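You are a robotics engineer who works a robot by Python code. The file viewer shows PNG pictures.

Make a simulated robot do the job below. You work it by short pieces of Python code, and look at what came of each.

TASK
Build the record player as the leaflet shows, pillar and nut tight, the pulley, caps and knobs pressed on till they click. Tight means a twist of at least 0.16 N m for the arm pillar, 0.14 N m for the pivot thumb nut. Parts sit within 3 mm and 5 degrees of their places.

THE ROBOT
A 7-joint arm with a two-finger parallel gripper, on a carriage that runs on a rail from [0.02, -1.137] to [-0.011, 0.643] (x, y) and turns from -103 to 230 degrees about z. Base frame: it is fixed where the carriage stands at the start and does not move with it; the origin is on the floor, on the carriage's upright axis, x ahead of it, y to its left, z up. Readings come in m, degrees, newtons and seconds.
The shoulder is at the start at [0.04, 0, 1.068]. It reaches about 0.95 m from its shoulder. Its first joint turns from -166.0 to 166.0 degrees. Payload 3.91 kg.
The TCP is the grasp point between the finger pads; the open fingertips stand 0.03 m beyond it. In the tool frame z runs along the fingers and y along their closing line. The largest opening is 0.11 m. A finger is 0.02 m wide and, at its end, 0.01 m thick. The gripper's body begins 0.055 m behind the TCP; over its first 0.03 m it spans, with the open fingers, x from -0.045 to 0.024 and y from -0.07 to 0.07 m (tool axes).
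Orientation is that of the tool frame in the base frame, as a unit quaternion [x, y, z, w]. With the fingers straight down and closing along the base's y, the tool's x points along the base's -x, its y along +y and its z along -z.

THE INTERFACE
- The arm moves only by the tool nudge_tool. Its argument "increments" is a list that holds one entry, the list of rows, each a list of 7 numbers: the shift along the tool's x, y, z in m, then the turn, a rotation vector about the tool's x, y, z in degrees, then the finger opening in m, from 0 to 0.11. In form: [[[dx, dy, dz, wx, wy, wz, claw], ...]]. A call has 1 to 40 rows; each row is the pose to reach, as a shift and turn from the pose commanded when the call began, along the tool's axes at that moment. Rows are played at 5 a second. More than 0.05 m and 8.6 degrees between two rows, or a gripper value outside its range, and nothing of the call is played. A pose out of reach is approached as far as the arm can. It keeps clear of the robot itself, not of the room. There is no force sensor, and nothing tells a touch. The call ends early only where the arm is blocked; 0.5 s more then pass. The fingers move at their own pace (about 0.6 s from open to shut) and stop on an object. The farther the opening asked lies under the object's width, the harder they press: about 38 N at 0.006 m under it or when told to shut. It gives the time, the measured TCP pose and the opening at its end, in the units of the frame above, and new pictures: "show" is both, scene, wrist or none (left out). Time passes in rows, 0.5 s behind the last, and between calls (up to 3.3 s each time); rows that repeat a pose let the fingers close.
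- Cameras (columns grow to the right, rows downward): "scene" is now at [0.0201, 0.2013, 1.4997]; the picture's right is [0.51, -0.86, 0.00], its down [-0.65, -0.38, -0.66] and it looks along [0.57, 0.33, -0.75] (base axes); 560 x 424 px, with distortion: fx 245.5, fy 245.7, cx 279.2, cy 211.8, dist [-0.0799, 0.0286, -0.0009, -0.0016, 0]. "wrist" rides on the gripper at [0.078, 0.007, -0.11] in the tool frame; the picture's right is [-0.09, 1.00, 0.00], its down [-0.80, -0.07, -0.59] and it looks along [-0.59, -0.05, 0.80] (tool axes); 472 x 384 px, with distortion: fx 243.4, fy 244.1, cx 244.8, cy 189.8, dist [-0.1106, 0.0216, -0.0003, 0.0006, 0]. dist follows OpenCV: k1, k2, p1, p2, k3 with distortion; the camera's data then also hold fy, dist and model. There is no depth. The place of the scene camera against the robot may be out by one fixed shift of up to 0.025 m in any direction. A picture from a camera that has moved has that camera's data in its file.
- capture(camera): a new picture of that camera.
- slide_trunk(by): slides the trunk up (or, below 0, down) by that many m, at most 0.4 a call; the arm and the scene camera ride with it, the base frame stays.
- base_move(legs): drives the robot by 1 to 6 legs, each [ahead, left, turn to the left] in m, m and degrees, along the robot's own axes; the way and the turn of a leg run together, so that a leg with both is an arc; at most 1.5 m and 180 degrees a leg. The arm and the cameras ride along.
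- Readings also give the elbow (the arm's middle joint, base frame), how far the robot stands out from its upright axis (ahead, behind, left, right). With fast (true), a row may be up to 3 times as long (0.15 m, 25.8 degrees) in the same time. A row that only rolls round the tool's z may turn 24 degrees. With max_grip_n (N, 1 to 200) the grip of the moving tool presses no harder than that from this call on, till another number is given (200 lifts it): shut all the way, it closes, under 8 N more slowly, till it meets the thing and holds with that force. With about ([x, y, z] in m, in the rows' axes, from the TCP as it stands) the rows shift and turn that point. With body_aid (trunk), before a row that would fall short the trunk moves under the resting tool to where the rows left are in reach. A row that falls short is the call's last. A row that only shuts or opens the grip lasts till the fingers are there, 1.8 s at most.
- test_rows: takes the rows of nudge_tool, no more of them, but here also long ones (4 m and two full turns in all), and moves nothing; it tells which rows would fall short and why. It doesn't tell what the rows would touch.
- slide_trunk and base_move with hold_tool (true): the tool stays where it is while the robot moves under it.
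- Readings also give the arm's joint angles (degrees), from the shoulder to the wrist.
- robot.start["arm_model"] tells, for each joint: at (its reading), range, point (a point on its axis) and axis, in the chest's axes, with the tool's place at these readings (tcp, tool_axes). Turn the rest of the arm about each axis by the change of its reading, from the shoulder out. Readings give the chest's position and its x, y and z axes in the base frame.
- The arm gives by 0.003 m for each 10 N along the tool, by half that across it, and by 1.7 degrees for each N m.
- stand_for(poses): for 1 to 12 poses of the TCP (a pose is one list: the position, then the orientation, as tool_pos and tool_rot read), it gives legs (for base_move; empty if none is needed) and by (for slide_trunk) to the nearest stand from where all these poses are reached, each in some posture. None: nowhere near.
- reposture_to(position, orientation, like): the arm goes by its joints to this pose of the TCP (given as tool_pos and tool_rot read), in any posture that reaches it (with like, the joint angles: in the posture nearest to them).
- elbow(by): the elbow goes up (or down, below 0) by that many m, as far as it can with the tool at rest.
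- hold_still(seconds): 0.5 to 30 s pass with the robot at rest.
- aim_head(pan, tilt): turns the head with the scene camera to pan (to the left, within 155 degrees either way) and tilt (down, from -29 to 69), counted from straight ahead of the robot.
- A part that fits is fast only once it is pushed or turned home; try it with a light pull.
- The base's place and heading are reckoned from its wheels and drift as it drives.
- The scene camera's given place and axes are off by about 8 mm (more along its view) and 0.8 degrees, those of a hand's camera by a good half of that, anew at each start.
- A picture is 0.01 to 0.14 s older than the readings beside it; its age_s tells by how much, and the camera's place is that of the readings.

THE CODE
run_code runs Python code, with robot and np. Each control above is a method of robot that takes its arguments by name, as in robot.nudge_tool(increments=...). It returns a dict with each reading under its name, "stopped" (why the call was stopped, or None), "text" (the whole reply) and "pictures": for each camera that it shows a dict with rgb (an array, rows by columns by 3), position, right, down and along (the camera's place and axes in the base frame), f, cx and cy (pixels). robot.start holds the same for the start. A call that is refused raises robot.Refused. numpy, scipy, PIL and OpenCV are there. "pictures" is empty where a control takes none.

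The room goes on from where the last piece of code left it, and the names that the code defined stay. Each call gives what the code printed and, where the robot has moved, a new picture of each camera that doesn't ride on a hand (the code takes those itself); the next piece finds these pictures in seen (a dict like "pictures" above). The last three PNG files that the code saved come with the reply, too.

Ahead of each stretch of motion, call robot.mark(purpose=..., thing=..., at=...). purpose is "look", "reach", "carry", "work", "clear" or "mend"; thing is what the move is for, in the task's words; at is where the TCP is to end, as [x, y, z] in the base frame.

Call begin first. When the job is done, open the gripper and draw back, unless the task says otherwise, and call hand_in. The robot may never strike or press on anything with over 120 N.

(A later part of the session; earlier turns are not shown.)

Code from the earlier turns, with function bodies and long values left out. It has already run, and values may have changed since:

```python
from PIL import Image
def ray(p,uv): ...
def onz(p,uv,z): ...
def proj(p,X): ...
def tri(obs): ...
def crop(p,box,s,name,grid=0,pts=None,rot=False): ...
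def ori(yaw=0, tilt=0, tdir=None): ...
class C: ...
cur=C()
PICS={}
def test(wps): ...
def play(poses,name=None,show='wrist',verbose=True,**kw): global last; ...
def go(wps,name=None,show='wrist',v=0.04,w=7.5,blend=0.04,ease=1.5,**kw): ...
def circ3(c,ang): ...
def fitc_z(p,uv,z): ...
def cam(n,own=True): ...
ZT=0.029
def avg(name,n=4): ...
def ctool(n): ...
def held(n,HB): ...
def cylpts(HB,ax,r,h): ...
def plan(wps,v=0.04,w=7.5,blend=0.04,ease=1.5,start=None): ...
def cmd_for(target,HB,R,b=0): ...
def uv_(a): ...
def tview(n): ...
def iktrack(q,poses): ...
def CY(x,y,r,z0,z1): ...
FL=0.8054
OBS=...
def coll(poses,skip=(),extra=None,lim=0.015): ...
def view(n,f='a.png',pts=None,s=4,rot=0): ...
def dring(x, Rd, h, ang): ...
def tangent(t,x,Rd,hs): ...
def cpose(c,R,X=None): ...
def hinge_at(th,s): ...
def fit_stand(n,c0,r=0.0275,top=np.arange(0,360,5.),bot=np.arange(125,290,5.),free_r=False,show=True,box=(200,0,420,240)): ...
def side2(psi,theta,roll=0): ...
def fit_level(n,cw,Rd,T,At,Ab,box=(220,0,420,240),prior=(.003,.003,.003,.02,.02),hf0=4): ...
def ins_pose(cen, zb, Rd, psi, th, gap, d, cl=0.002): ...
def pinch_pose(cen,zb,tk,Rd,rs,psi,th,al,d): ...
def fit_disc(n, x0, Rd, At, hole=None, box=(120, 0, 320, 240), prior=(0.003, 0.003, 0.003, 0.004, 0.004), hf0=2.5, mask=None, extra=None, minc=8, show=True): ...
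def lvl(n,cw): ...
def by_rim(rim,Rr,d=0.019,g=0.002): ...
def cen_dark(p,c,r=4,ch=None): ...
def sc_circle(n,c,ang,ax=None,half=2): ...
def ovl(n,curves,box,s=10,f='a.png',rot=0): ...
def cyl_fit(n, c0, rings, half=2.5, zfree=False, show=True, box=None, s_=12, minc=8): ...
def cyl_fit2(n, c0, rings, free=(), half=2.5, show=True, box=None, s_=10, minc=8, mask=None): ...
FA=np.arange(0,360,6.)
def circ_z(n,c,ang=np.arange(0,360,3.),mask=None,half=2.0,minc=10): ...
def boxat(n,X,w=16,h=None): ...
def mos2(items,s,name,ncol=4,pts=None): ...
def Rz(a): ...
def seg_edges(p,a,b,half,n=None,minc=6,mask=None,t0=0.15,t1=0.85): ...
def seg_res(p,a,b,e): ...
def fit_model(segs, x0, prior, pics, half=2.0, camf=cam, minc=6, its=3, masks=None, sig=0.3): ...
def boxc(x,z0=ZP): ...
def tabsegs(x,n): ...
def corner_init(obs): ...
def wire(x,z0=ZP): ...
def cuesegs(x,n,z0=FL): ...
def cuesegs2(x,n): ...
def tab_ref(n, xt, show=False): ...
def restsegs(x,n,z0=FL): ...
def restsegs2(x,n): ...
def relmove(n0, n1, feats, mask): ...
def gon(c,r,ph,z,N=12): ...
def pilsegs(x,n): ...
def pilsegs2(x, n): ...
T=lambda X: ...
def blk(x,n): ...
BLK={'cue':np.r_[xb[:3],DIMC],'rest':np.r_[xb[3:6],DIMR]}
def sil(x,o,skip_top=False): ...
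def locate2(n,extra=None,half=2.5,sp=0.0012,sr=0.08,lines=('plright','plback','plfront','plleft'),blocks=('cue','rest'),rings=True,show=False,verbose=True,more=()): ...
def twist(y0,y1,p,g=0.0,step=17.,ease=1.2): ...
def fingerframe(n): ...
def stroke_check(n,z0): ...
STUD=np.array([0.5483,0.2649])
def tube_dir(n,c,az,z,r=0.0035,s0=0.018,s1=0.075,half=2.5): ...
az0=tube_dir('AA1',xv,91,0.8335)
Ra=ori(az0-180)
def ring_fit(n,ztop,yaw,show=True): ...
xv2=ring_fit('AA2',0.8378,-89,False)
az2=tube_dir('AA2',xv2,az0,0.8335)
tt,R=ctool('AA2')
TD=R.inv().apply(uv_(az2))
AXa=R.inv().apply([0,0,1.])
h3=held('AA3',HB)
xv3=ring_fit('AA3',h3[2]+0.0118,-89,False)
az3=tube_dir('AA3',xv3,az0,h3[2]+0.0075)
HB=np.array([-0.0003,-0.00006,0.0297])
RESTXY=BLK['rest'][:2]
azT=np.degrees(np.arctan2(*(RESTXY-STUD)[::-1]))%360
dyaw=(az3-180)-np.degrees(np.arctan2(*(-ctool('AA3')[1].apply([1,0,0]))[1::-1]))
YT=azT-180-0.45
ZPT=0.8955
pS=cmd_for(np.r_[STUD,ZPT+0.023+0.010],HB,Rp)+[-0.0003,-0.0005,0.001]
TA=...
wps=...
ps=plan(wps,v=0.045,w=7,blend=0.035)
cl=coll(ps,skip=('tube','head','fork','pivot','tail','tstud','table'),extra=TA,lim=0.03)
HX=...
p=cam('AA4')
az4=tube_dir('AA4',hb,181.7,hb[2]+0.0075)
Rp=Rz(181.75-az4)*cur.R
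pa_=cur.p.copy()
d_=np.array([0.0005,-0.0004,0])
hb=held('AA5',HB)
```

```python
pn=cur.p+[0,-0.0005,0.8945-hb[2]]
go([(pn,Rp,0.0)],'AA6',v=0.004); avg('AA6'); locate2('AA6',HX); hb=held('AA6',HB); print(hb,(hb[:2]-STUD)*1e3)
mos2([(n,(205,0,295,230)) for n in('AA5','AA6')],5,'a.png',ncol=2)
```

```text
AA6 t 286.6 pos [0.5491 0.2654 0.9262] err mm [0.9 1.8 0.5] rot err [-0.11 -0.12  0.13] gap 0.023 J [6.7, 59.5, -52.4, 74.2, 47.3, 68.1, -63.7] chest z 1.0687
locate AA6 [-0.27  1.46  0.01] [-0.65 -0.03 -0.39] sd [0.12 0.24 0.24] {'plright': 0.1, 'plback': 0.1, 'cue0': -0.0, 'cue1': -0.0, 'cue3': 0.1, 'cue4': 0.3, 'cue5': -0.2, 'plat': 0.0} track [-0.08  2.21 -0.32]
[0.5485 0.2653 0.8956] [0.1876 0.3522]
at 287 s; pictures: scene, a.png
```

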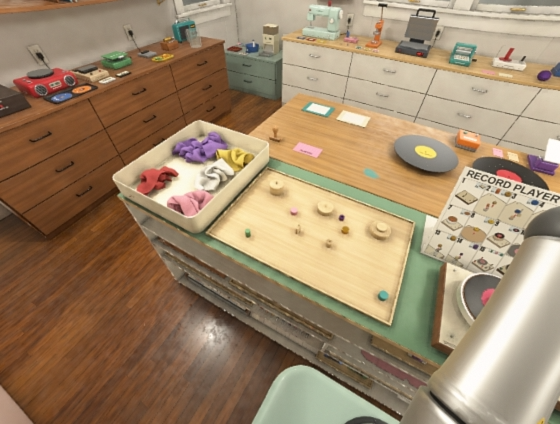

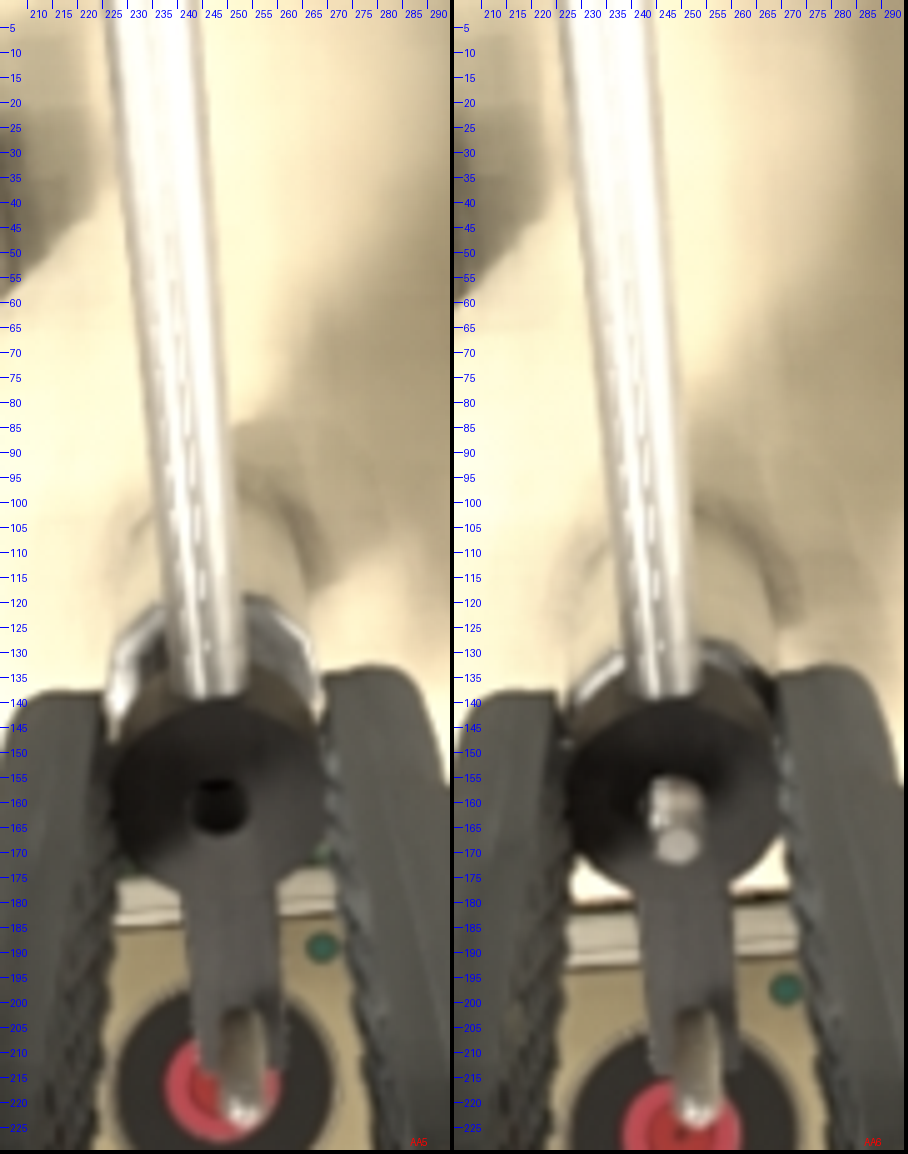

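```python
t=tview('AA6')
def toolz(uv,x=0,y=0):
    d=ray(t,np.array(uv,float))[0]; o=np.array(t['position']); s=((np.array([x,y])-o[:2])@d[:2])/(d[:2]@d[:2]); return (o[2]+s*d[2])*1e3
print('Z8: stud tip',toolz((249,207.3)),'top face near/far',toolz((246.5,155.8),0.0124),toolz((249.5,199),-0.0124))
print('AA6: stud tip',toolz((249.3,168.7)),'hole centre',toolz((248.3,160.7)),'ring near bottom',toolz((246.5,130.8),0.012))
p=cam('AA6'); crop(p,(215,115,285,185),14,'a.png',grid=5,pts=np.vstack([proj(t,dring(np.r_[0,0,z_,np.pi/2,0],0.0137,0,np.arange(0,360,10.))) for z_ in(0.0307,)]))
tt,R=ctool('AA6'); print(tt,PICS['AA6']['tp'],'Z20 tool z',ctool('Z20')[0][2],PICS['Z20']['tp'][2])
```

```text
Z8: stud tip -20.435555691288716 top face near/far 0.3427157903989342 0.40704309424691165
AA6: stud tip 9.435117068835805 hole centre 17.580681562845868 ring near bottom 29.45125341872265
[0.5481 0.2658 0.9253] [0.5491 0.2654 0.9262] Z20 tool z 0.8953205169852084 0.8949
at 287 s; pictures: a.png
```

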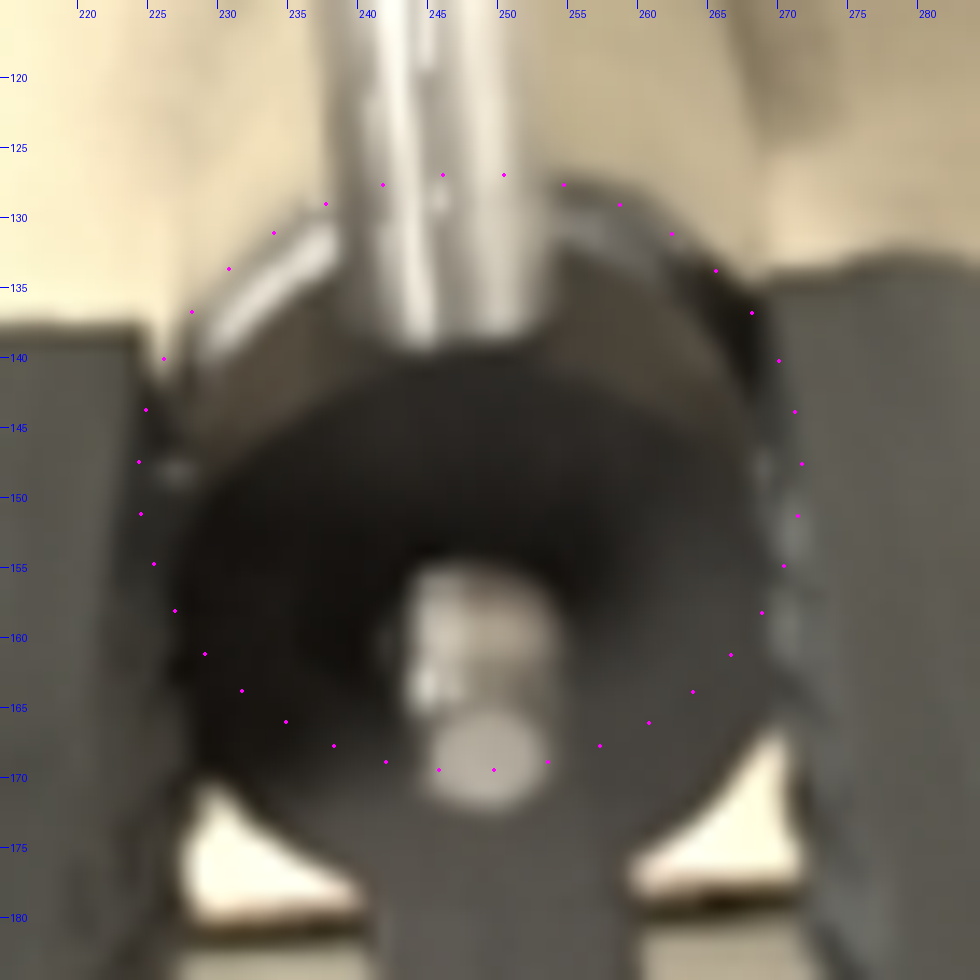

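```python
for n in('AA1','AA2','Z1','Z2','S3'):
    print(n,np.round(proj(cam(n),[[0.5774,0.864,0.82],[0.62,0.88,0.82]])))
print('purple hole',tri([(cam('AA1'),(428.3,115.3)),(cam('Z1'),(8,149.5)),(cam('S3'),(322.8,21.3))]))
xpu=cyl_fit2('AA1',[0.619,0.878,FL,0.016,0.011],[(1,1,FA),(1,-0.0036,np.arange(0,360,20.)),(0,1,np.arange(100,200,5.))],free='hr',half=5); Image.open('a.png').save('b.png')
mos2([(n,boxat(n,[0.5774,0.864,0.815],30)) for n in('AA1','AA2','Z1')],8,'c.png',ncol=3)
```

```text
AA1 [[358. 157.]
 [417. 135.]]
AA2 [[371. 175.]
 [438. 151.]]
Z1 [[ 32. 104.]
 [  2. 132.]]
Z2 [[-18. 130.]
 [-50. 161.]]
S3 [[339. -63.]
 [319.   2.]]
purple hole (array([0.6239, 0.8952, 0.8201]), [array([ 0.5, -0.7]), array([ 1.2, -0.9]), array([-1.3,  0.2])])
AA1 fit [0.6202 0.8763 0.8054 0.0121 0.0113] n [7, 4, 4] cost 7.2 res [-0.25, -0.07, -0.07]
at 287 s; pictures: a.png, b.png, c.png
```

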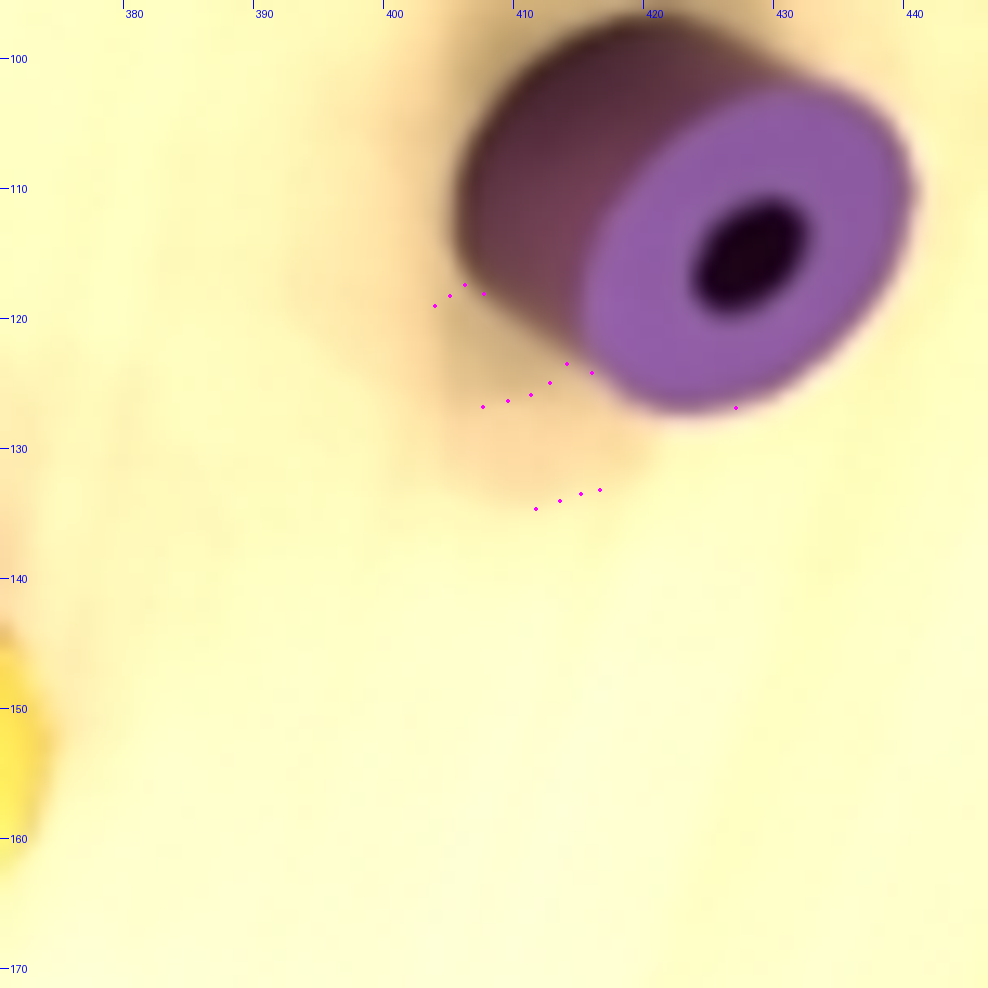

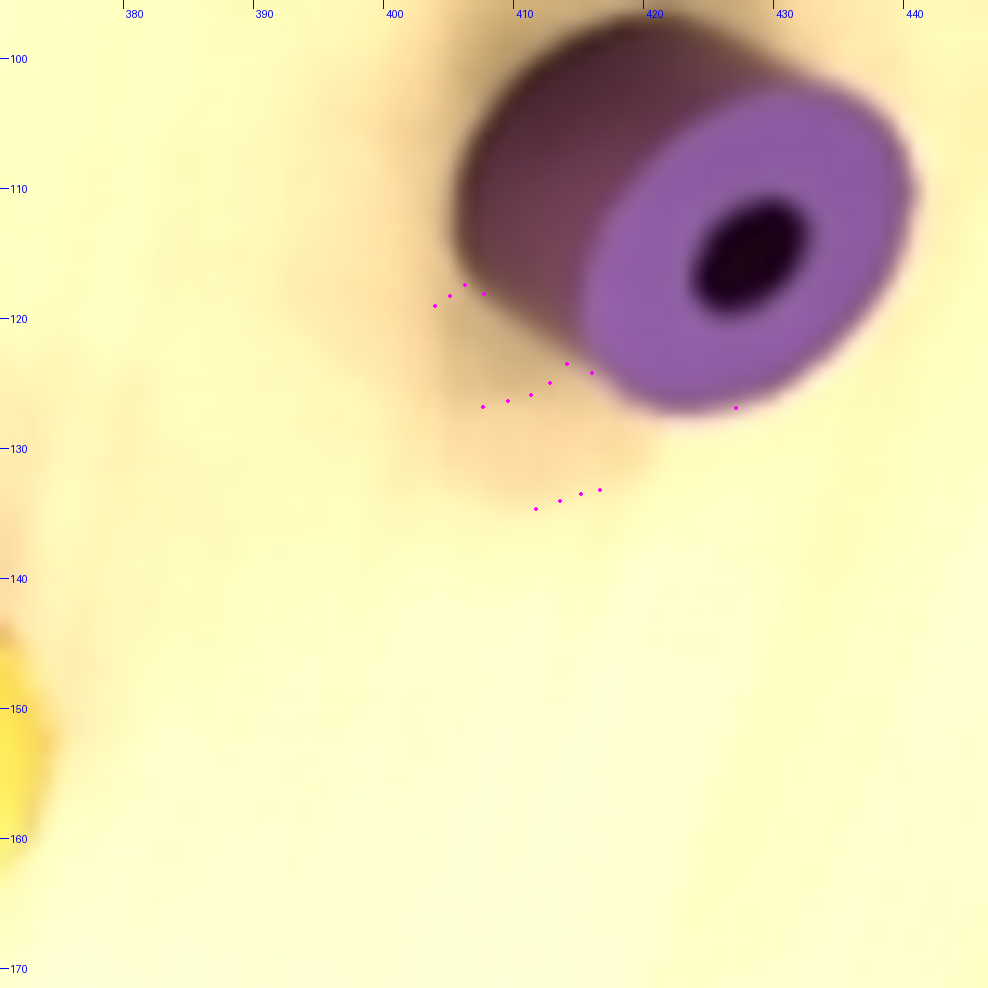

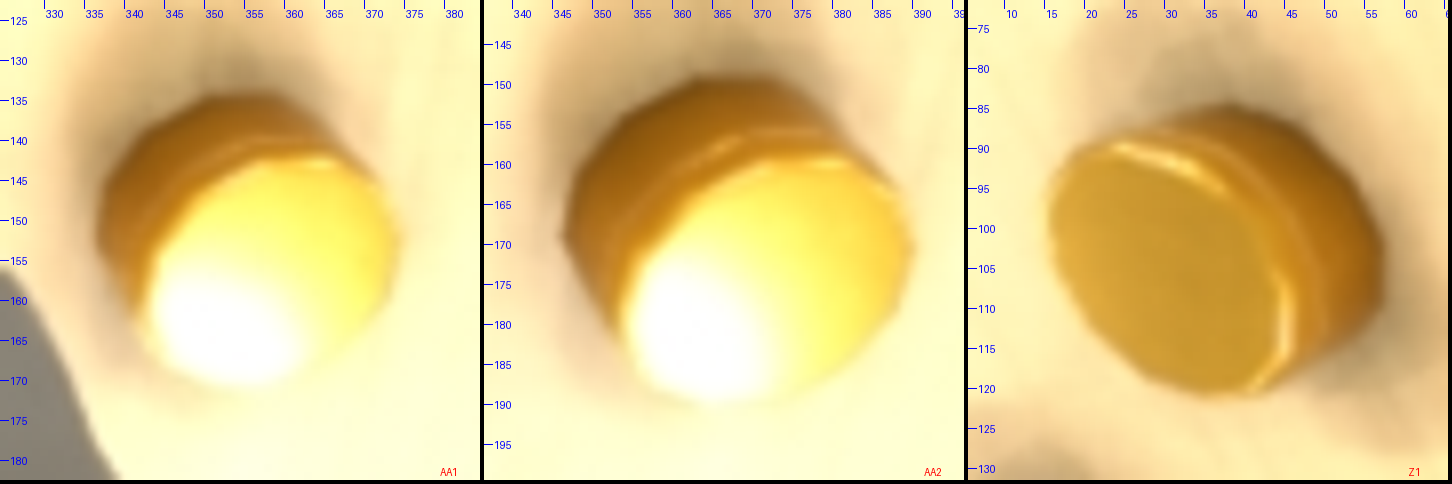

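```python
xpu=cyl_fit2('AA1',[0.6232,0.894,FL,0.0155,0.0105],[(1,1,FA),(1,-0.0036,np.arange(0,360,20.)),(0,1,np.arange(100,200,5.))],free='hr',half=3,show=False)
for n,pv in (('AA1',[(335.7,152.7),(337.5,144.5),(342,138),(349.5,134.2),(358,134)]),('AA2',[(345.6,168.7),(347.5,160.5),(353,153.7),(362,149),(371.8,149)])):
    c=fitc_z(cam(n),np.array(pv),FL); X=onz(cam(n),np.array(pv),FL); print(c,np.round(np.degrees(np.arctan2(X[:,1]-0.8632,X[:,0]-0.5772)),1),np.round(np.linalg.norm(X[:,:2]-[0.5772,0.8632],axis=1)*1e3,1))
def nutsegs(x,n):
    c=x[:2] if n=='AA1' else x[6:8]; F_=gon(c,x[3],x[2],FL); T_=gon(c,x[3]-x[5],x[2],FL+x[4])
    return [(F_[i],F_[i+1]) for i in(2,3,4,5)]+[(T_[i],T_[i+1]) for i in(2,3,4,5,10,11)]
xn,E=fit_model(nutsegs,[0.5765,0.8628,10,0.0135,0.015,0.001,0.5765,0.8628],np.array([.003,.003,8,.001,.003,.0005,.003,.003]),['AA1','AA2'],half=2.5)
mos2([(n,boxat(n,[0.5774,0.864,0.815],30)) for n in('AA1',)],12,'c.png',ncol=1,pts=np.vstack([gon(xn[:2],xn[3],xn[2],FL),gon(xn[:2],xn[3]-xn[5],xn[2],FL+xn[4])]))
```

```text
AA1 fit [0.6243 0.8944 0.8054 0.0136 0.0094] n [58, 18, 20] cost 24.8 res [-0.05, 0.64, 0.0]
[0.5771 0.8642 0.8054 0.0125] [-167.9  158.   130.9  103.9   74.2] [12.5 12.6 13.5 13.4 13.3]
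[0.5778 0.8637 0.8054 0.0125] [-166.3  160.5  131.9  101.3   69.5] [11.8 12.  12.4 12.9 13.1]
fit [ 0.5785  0.8634 14.9324  0.0134  0.0138  0.0007  0.5792  0.863 ] 
 sd [0.0003 0.0003 1.4346 0.0003 0.0004 0.0003 0.0003 0.0003] cost 17.5
{'AA1': [-0.3, -0.1, 0.1, 0.1, 0.1, 0.4, -0.2, -0.2, 0.1, -0.1], 'AA2': [-0.3, 0.0, 0.1, 0.1, 0.2, 0.4, -0.6, -0.1, 0.1, -0.1]}
at 287 s; pictures: c.png
```

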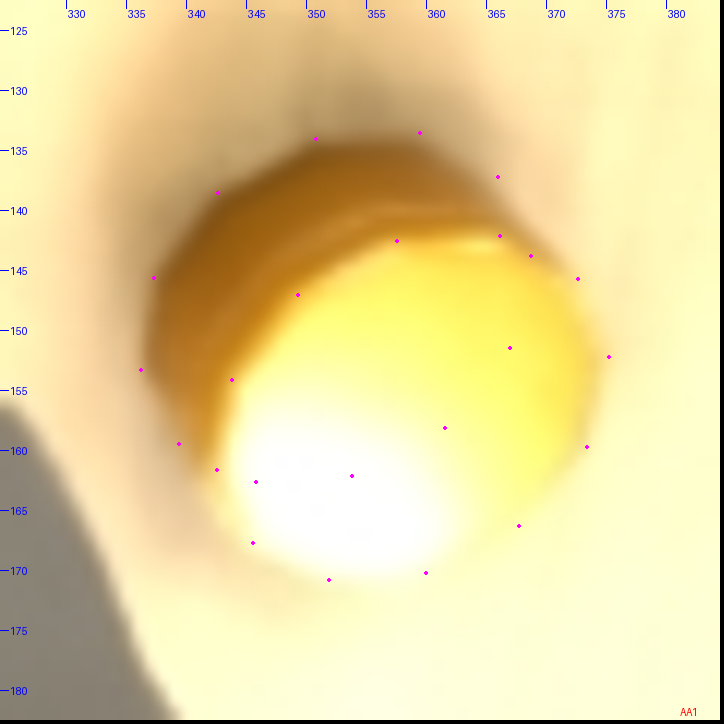

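```python
for k in('tube','head','tail','tstud','pivot'): OBS.pop(k,None)
uT=uv_(181.75); OBS['ring']=CY(*STUD,0.012,0.89,0.9075); TST=STUD-0.036*uT[:2]; OBS['tstud']=CY(*TST,0.003,0.89,0.918)
def CAP(a,b,r):
    a=np.array(a,float); b=np.array(b,float)
    def f(X): t=np.clip((X-a)@(b-a)/((b-a)@(b-a)),0,1); return np.linalg.norm(X-a-t[:,None]*(b-a),axis=1)-r
    return f
OBS['tube']=CAP(np.r_[STUD,0.9025],np.r_[STUD,0.9025]+0.15*uT,0.0035); OBS['head']=CAP(np.r_[STUD,0.9]+0.152*uT,np.r_[STUD,0.9]+0.176*uT,0.011); OBS['tail']=CAP(np.r_[STUD,0.9],np.r_[STUD,0.9]-0.04*uT,0.006)
OBS['purple']=CY(0.624,0.895,0.01,0.8,0.821); OBS['tstand']=CY(0.4958,0.891,0.014,0.8,0.839)
NUT=np.array([0.5778,0.8638]); Ra=ori(89); pc=np.r_[NUT,0.838+ZT]; p0_=cur.p+[0,0,0.0005]
robot.mark(purpose='clear',thing='tonearm',at=list(p0_+[0,0,0.05]))
ps=[(p0_,cur.R,0.042),(p0_,cur.R,0.042)]
wps=[(p0_+[0,0.001,0.05],cur.R,0.042,0.025),((0.55,0.38,0.99),ori(16),0.042),((0.565,0.64,0.98),ori(58),0.042),(pc+[0,-0.03,0.06],Ra,0.042),(pc,Ra,0.042,0.02)]
ps+=plan(wps,v=0.047,w=8,blend=0.025,start=ps[-1]); cl=coll(ps[4:],skip=('table',),lim=0.025); print(len(ps),cl); test(wps); Q_=iktrack(last['joint angles'],ps); print(Q_[-1].round(0))
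assert min(cl.values())>8
robot.mark(purpose='reach',thing='pivot thumb nut',at=list(pc))
play(ps,'AB1'); avg('AB1'); view('AB1','a.png',s=3)
def nutsegs(x,n):
    F_=gon(x[:2],x[3],x[2],FL); T_=gon(x[:2],x[3]-x[5],x[2],FL+x[4])
    return [(F_[i],F_[i+1]) for i in(6,7,8,9,10)]+[(T_[i],T_[i+1]) for i in(0,1,2,3,4,7,8,9)]
xn,E=fit_model(nutsegs,[*NUT,14,0.013,0.014,0.0008],np.array([.003,.003,8,.001,.002,.0003]),['AB1'],half=3)
crop(PICS['AB1'],(210,100,285,170),13,'b.png',grid=10,pts=np.vstack([e for e in E['AB1'] if len(e)]))
```

```text
21 {'fing-nut': 17.9}
every row is in reach
[-45.  54. -34.  85.  34.  52. -89.]
AB1 t 291.5 pos [0.5787 0.8647 0.8675] err mm [0.9 0.9 0.5] rot err [-0.16 -0.16 -0.13] gap 0.0418 J [-45.4, 53.8, -34.1, 84.6, 34.5, 52.3, -88.3] chest z 1.0687
fit [ 0.5771  0.8642 15.2459  0.0134  0.0131  0.0006] 
 sd [0.0001 0.0002 1.4034 0.0002 0.0006 0.0002] cost 12.4
{'AB1': [0.0, 0.0, -0.0, -0.0, -0.0, 0.3, -0.5, 0.2, 0.3, -0.4, 0.1, 0.1, -0.1]}
at 292 s; pictures: scene, a.png, b.png
```

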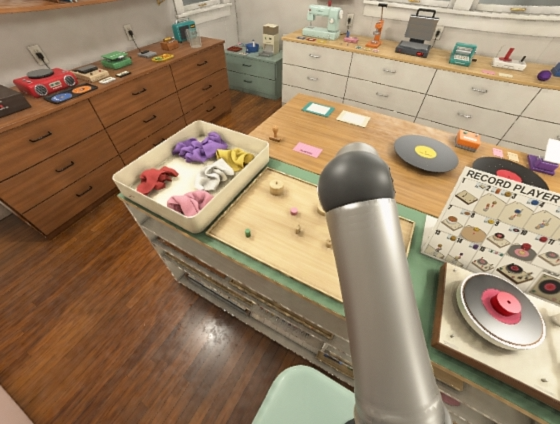

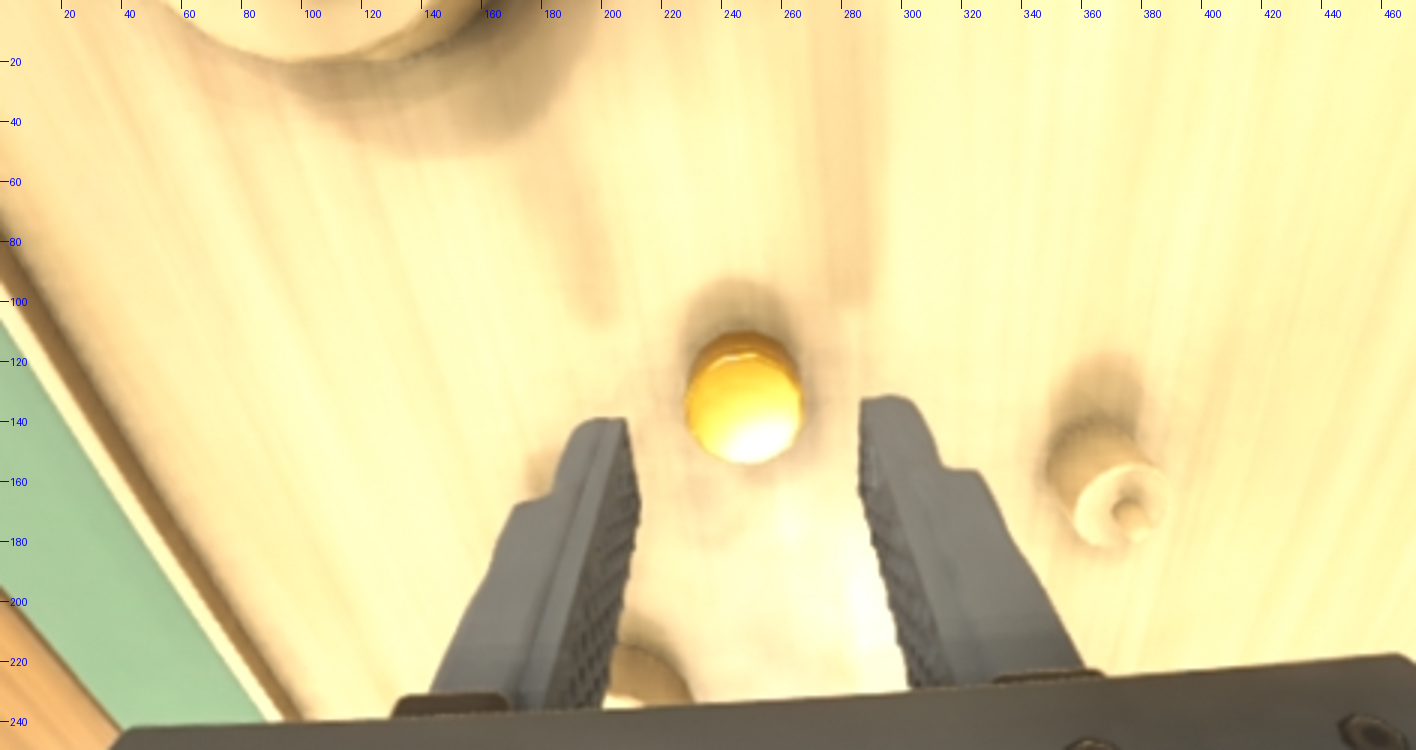

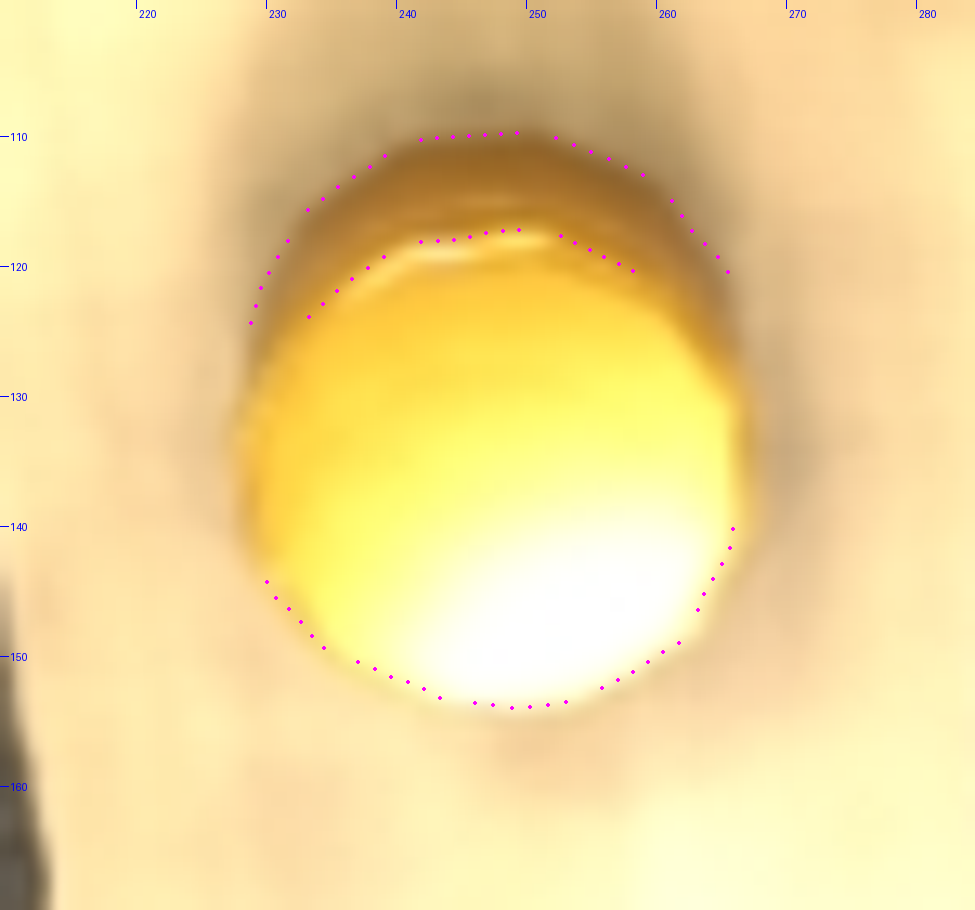

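```python
tt,R=ctool('AB1'); pg=cur.p+(np.r_[xn[:2],FL+0.0032]-(tt+R.apply([0,0,ZT]))); Ra=ori(89.8)
robot.mark(purpose='reach',thing='pivot thumb nut',at=list(pg))
play(plan([(pg,Ra,0.042)],v=0.01)+[(pg,Ra,0.0)],'AB2'); avg('AB2')
def nutsegs2(x,n):
    c,ph,dz=(x[:2],x[2],x[9]) if n=='AB1' else (x[6:8],x[8],x[10])
    F_=gon(c,x[3],ph,FL+dz); T_=gon(c,x[3]-x[5],ph,FL+dz+x[4])
    return [(F_[i],F_[i+1]) for i in((6,7,8,9,10) if n=='AB1' else (7,8,9))]+[(T_[i],T_[i+1]) for i in((0,1,2,3,4) if n=='AB1' else (1,2,3))]
c2=onz(cam('AB2'),np.array([248.,157]),FL+0.014); print(c2)
crop(PICS['AB2'],(210,115,285,190),13,'b.png',grid=10,pts=np.vstack([proj(cam('AB2'),gon(xn[:2],xn[3],xn[2],FL)),proj(cam('AB2'),gon(xn[:2],xn[3]-xn[5],xn[2],FL+xn[4]))])); print(ctool('AB2')[0])
```

```text
AB2 t 293.3 pos [0.5787 0.8646 0.8387] err mm [0.8 1.3 0.6] rot err [-0.24 -0.08  0.04] gap 0.0248 J [-44.2, 56.1, -32.1, 84.6, 35.1, 49.5, -89.7] chest z 1.0687
[0.5783 0.8599 0.8194]
[0.5783 0.8625 0.8364]
at 293 s; pictures: scene, b.png
```

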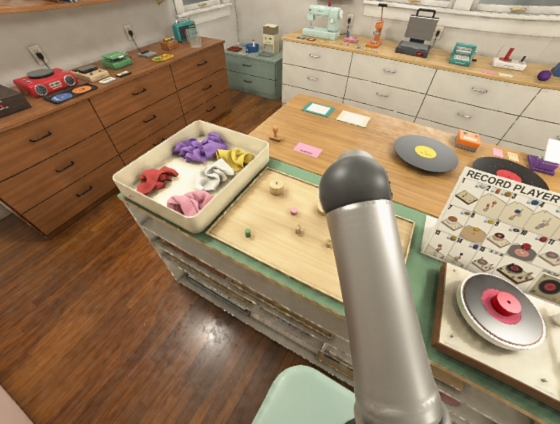

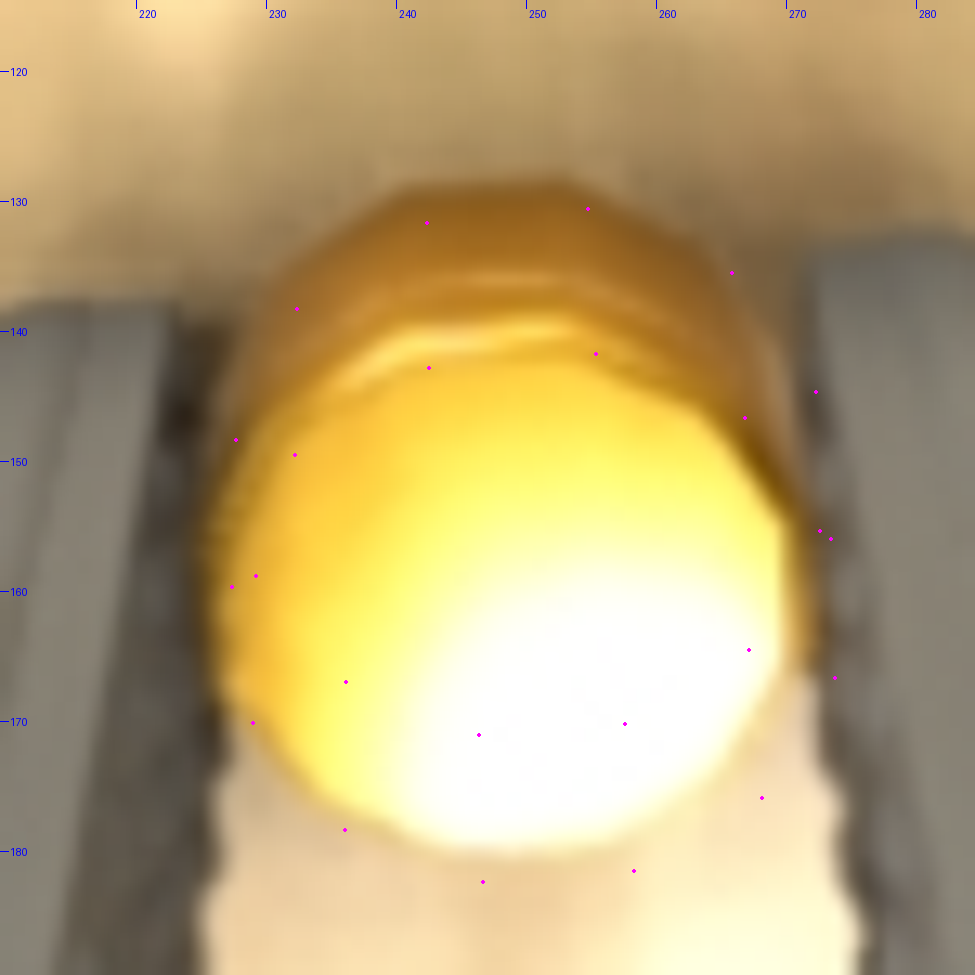

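```python
import inspect
crop(PICS['AB2'],(205,100,295,200),10,'a.png',grid=10)
print(HX, HB)
```

```text
[array([[ 0.0117, -0.0001,  0.0297],
       [ 0.011 , -0.0042,  0.0297],
       [ 0.0089, -0.0078,  0.0297],
       [ 0.0057, -0.0105,  0.0297],
       [ 0.0018, -0.0119,  0.0297],
       [-0.0024, -0.0119,  0.0297],
       [-0.0063, -0.0105,  0.0297],
       [-0.0095, -0.0078,  0.0297],
       [-0.0116, -0.0042,  0.0297],
       [-0.0123, -0.0001,  0.0297],
       [-0.0116,  0.004 ,  0.0297],
       [-0.0095,  0.0077,  0.0297],
       [-0.0063,  0.0103,  0.0297],
       [-0.0024,  0.0118,  0.0297],
       [ 0.0018,  0.0118,  0.0297],
       [ 0.0057,  0.0103,  0.0297],
       [ 0.0089,  0.0077,  0.0297],
       [ 0.011 ,  0.004 ,  0.0297],
       [ 0.0117, -0.0001,  0.0177],
       [ 0.011 , -0.0042,  0.0177],
       [ 0.0089, -0.0078,  0.0177],
       [ 0.0057, -0.0105,  0.0177],
       [ 0.0018, -0.0119,  0.0177],
       [-0.0024, -0.0119,  0.0177],
       [-0.0063, -0.0105,  0.0177],
       [-0.0095, -0.0078,  0.0177],
       [-0.0116, -0.0042,  0.0177],
       [-0.0123, -0.0001,  0.0177],
       [-0.0116,  0.004 ,  0.0177],
       [-0.0095,  0.0077,  0.0177],
       [-0.0063,  0.0103,  0.0177],
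       [-0.0024,  0.0118,  0.0177],
       [ 0.0018,  0.0118,  0.0177],
       [ 0.0057,  0.0103,  0.0177],
       [ 0.0089,  0.0077,  0.0177],
       [ 0.011 ,  0.004 ,  0.0177]]), array([[-0.045 , -0.005 ,  0.0227],
       [-0.045 ,  0.005 ,  0.0227],
       [ 0.09  , -0.005 ,  0.0227],
       [ 0.09  ,  0.005 ,  0.0227]])] [-0.0003 -0.0001  0.0297]
at 293 s; pictures: a.png
```

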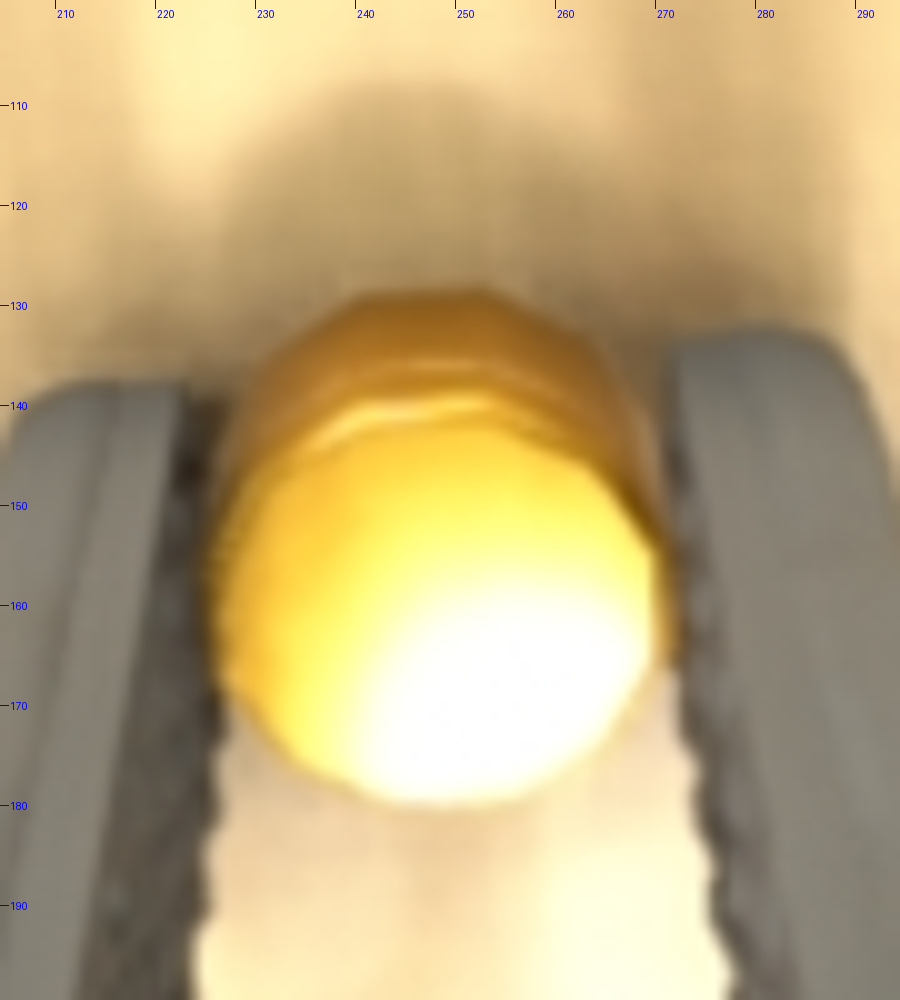

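```python
def nutT(x,n):
    # x: cx,cy,zb,h,r,dr,ph
    F_=gon(x[:2],x[4],x[6],x[2]); T_=gon(x[:2],x[4]-x[5],x[6],x[2]-x[3])
    return [(F_[i],F_[i+1]) for i in(0,10,11,1,9)]+[(T_[i],T_[i+1]) for i in(4,5,6,3,7)]+[(T_[i],T_[i+1]) for i in(0,10,11,1)]
for zb in (0.031,0.032,0.033):
    xn,E=fit_model(nutT,[0,0,zb,0.0135,0.0132,0.0008,15],np.array([0.003,0.001,1e-5,0.003,0.001,0.001,3]),['AB2'],camf=tview,half=2.5)
print(ctool('AB2')[0][2]-FL)
p=tview('AB2'); crop(p,(205,100,295,200),10,'a.png',grid=10,pts=np.vstack([proj(p,np.linspace(a,b,6)) for a,b in nutT(xn,0)]))
```

```text
fit [ 0.0003 -0.0002  0.031   0.014   0.0128  0.0004 15.4797] 
 sd [0.0002 0.0001 0.     0.0004 0.0002 0.0002 1.3427] cost 50.7
{'AB2': [-0.2, 0.2, 0.0, -0.3, 0.2, -0.3, -0.5, 0.2, 0.1, 0.4, 1.1, -0.3, -0.7, 0.9]}
fit [-0.0002 -0.0002  0.032   0.0138  0.0129  0.0003 15.6078] 
 sd [0.0002 0.0001 0.     0.0004 0.0002 0.0002 1.2418] cost 35.8
{'AB2': [-0.1, 0.1, -0.0, -0.2, 0.2, -0.2, -0.5, 0.1, 0.3, 0.1, -0.5, 0.0, -0.3, 1.4]}
fit [-0.0007 -0.0002  0.033   0.0138  0.013   0.0003 15.6271] 
 sd [0.0002 0.0001 0.     0.0004 0.0002 0.0002 1.2314] cost 33.1
{'AB2': [-0.1, 0.1, -0.0, -0.2, 0.1, -0.2, -0.6, 0.0, 0.4, 0.3, -0.5, 0.0, -0.2, 1.4]}
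0.031016722568079858
at 293 s; pictures: a.png
```

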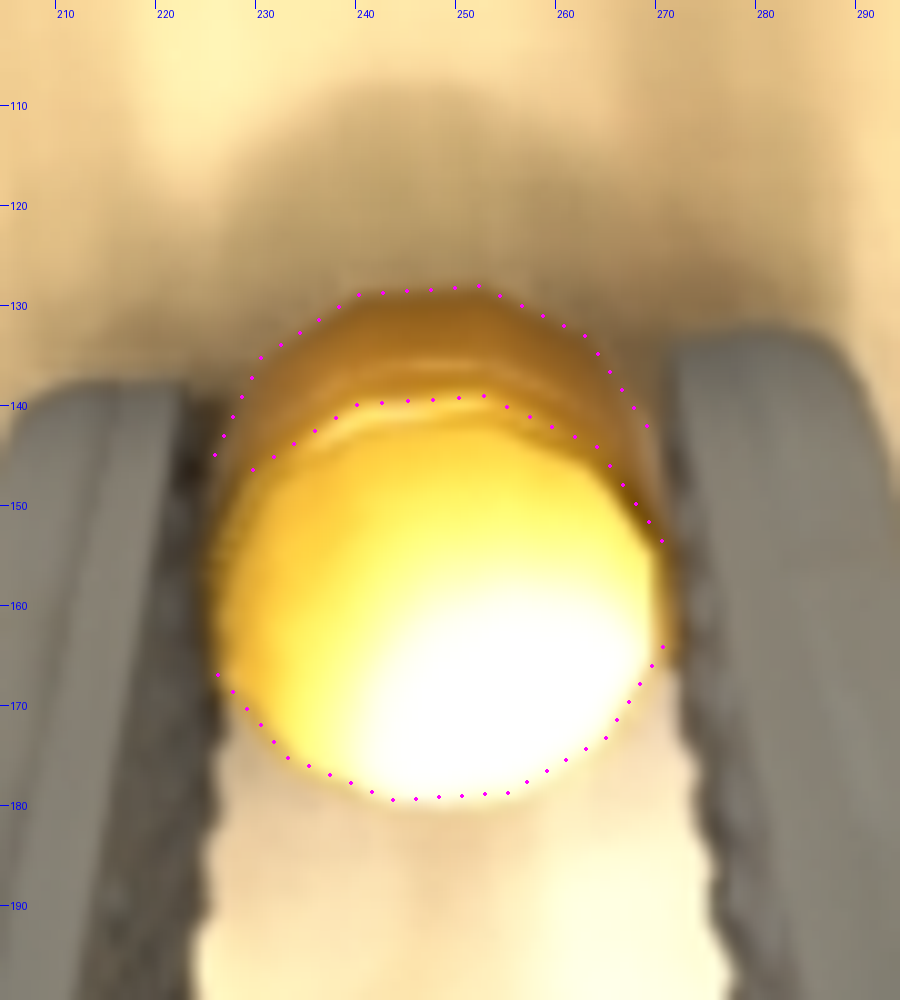

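```python
HB=np.array([-0.0001,-0.0002,0.0318]); HX=[cylpts(HB,np.array([0,0,-1.]),0.0132,0.014)] if False else None
print(list(OBS))
Rn=ori(105); hov=cmd_for([*STUD[:2],0.929],HB,Rn)
wps=[(cur.p+[0,0,0.05],cur.R,None),(np.array([0.572,0.78,0.975]),ori(92),None),(np.array([0.552,0.32,0.99]),ori(103),None),(hov+[0,0,0.015],Rn,None),(hov,Rn,None)]
P=plan(wps,0.04,7.5,0.04); print(len(P)); print(coll(P,skip=(),lim=0.03)); print(test(wps))
```

```text
['floor', 'table', 'rimF', 'rimB', 'rimR', 'rimL', 'basket', 'rest', 'adapter', 'green', 'red', 'fork', 'pillar', 'pstud', 'pink', 'nut', 'purple', 'teal', 'cue', 'lever', 'platter', 'mat', 'rec', 'plinth', 'spindle', 'hub', 'idler', 'motor', 'pulley', 'spd', 'vol', 'lamp', 'leaflet', 'pstand', 'ring', 'tstud', 'tube', 'head', 'tail', 'tstand']
19
{'fing-nut': 0.3, 'fing-pstud': 12.8, 'fing-floor': 16.9, 'fing-table': 21.3, 'fing-ring': 24.3, 'fing-tube': 25.8, 'fing-tail': 25.8, 'fing-tstud': 27.5}
every row is in reach
None
at 293 s; pictures: scene
```

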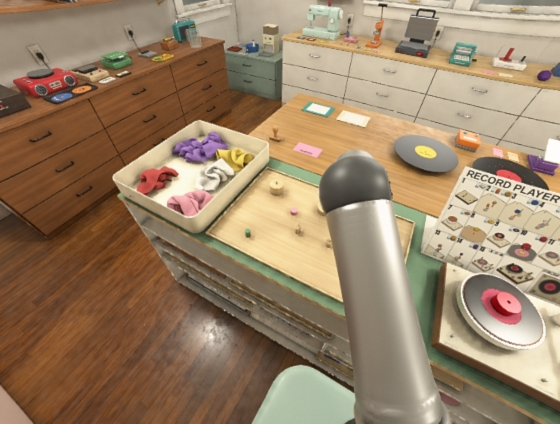

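```python
HX=[cylpts(HB,np.array([0,0,-1.]),0.0132,0.014)]
robot.mark(purpose='carry',thing='pivot thumb nut',at=list(cmd_for([*STUD[:2],0.912],HB,Rn)))
r=play(P,'AB3'); avg('AB3'); O=locate2('AB3',HX,show=False)
print('held',held('AB3',HB),'STUD',STUD)
view('AB3','a.png',s=3)
p=cam('AB3'); crop(p,(205,80,295,190),9,'b.png',grid=10,pts=np.vstack([proj(p,circ3([*STUD[:2],0.916,0.0025],np.arange(0,360,30))),proj(p,circ3([*STUD[:2],0.9073,0.012],np.arange(0,360,15)))]))
```

```text
AB3 t 297.6 pos [0.5488 0.2659 0.9611] err mm [0.7 1.1 0.3] rot err [-0.09  0.07 -0.05] gap 0.0248 J [14.2, 50.6, -36.1, 72.9, 29.8, 65.7, -157.7] chest z 1.0679
locate AB3 [-0.07 -0.78 -0.33] [ 0.13 -0.06 -0.  ] sd [0.19 0.33 0.26] {'plright': 0.0, 'plback': -0.1, 'plfront': 0.0, 'cue0': 0.1, 'cue1': -0.1, 'cue2': -0.0, 'cue3': -0.1, 'cue4': 0.2, 'cue5': -0.2, 'rest0': 0.1, 'rest1': -0.2, 'rest2': 0.1, 'rest3': -0.1, 'plat': -0.2} track [ 0.34  1.01 -0.19]
held [0.5486 0.2659 0.9288] STUD [0.5483 0.2649]
at 298 s; pictures: scene, a.png, b.png
```

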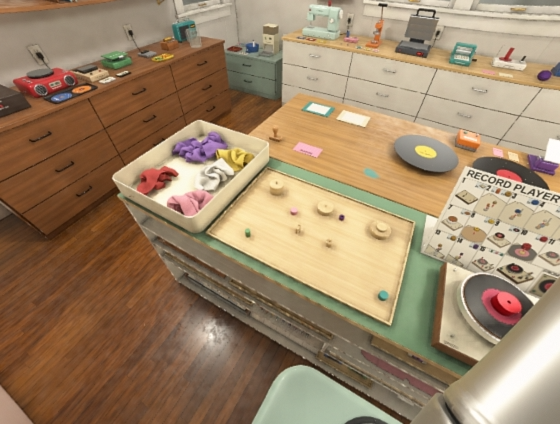

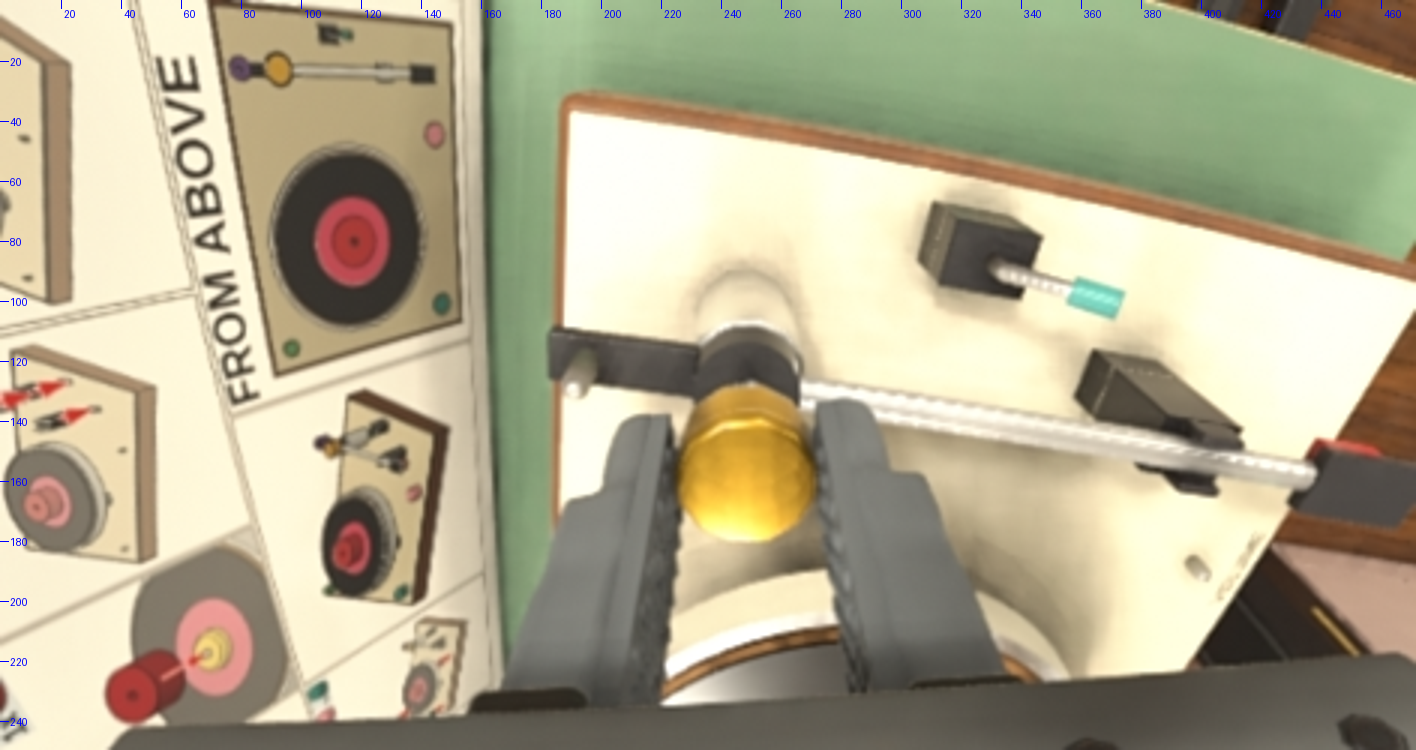

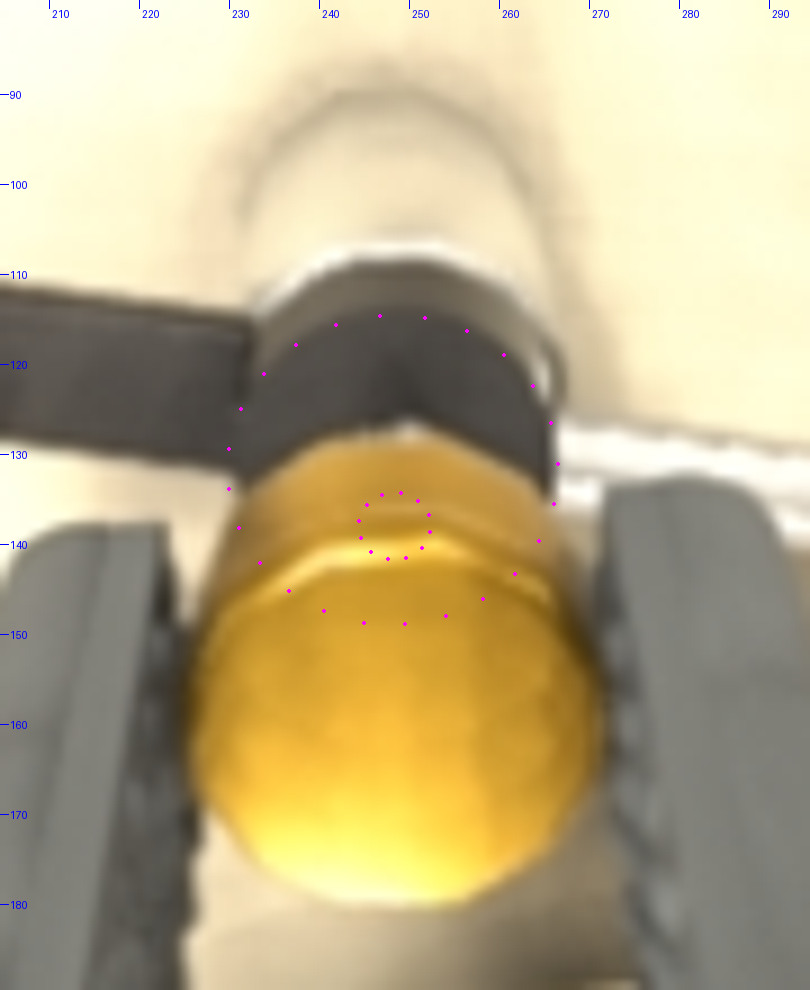

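```python
h=held('AB3',HB); d=np.r_[STUD[:2]-h[:2],0]
p1=cur.p+d+[0,0,-0.008]; p2=cur.p+d+[0,0,0.9120-h[2]]
r=go([(p1,Rn,None),(p2,Rn,None)],'AB4',v=0.006,blend=0.002); avg('AB4'); O=locate2('AB4',HX)
print('held',held('AB4',HB),'STUD',STUD)
view('AB4','a.png',s=3)
p=cam('AB4'); crop(p,(205,80,295,190),9,'b.png',grid=10,pts=np.vstack([proj(p,circ3([*STUD[:2],0.9073,0.012],np.arange(0,360,15)))]))
```

```text
AB4 t 298.8 pos [0.5471 0.266  0.9429] err mm [-0.7  2.2 -1.1] rot err [-0.   -0.   -0.05] gap 0.0248 J [14.7, 51.6, -35.2, 73.7, 30.2, 63.8, -158.1] chest z 1.0679
locate AB4 [ 0.87 -0.3   0.62] [ 0.29 -0.15  0.  ] sd [0.16 0.27 0.24] {'plright': 0.1, 'plback': -0.1, 'plfront': -0.0, 'cue0': -0.0, 'cue1': -0.1, 'cue2': 0.1, 'cue3': -0.0, 'cue4': 0.1, 'cue5': -0.1, 'rest0': -0.0, 'rest1': -0.0, 'rest2': 0.0, 'rest3': -0.2, 'plat': -0.2} track [ 0.17  0.84 -0.86]
held [0.5482 0.2649 0.9113] STUD [0.5483 0.2649]
at 299 s; pictures: scene, a.png, b.png
```

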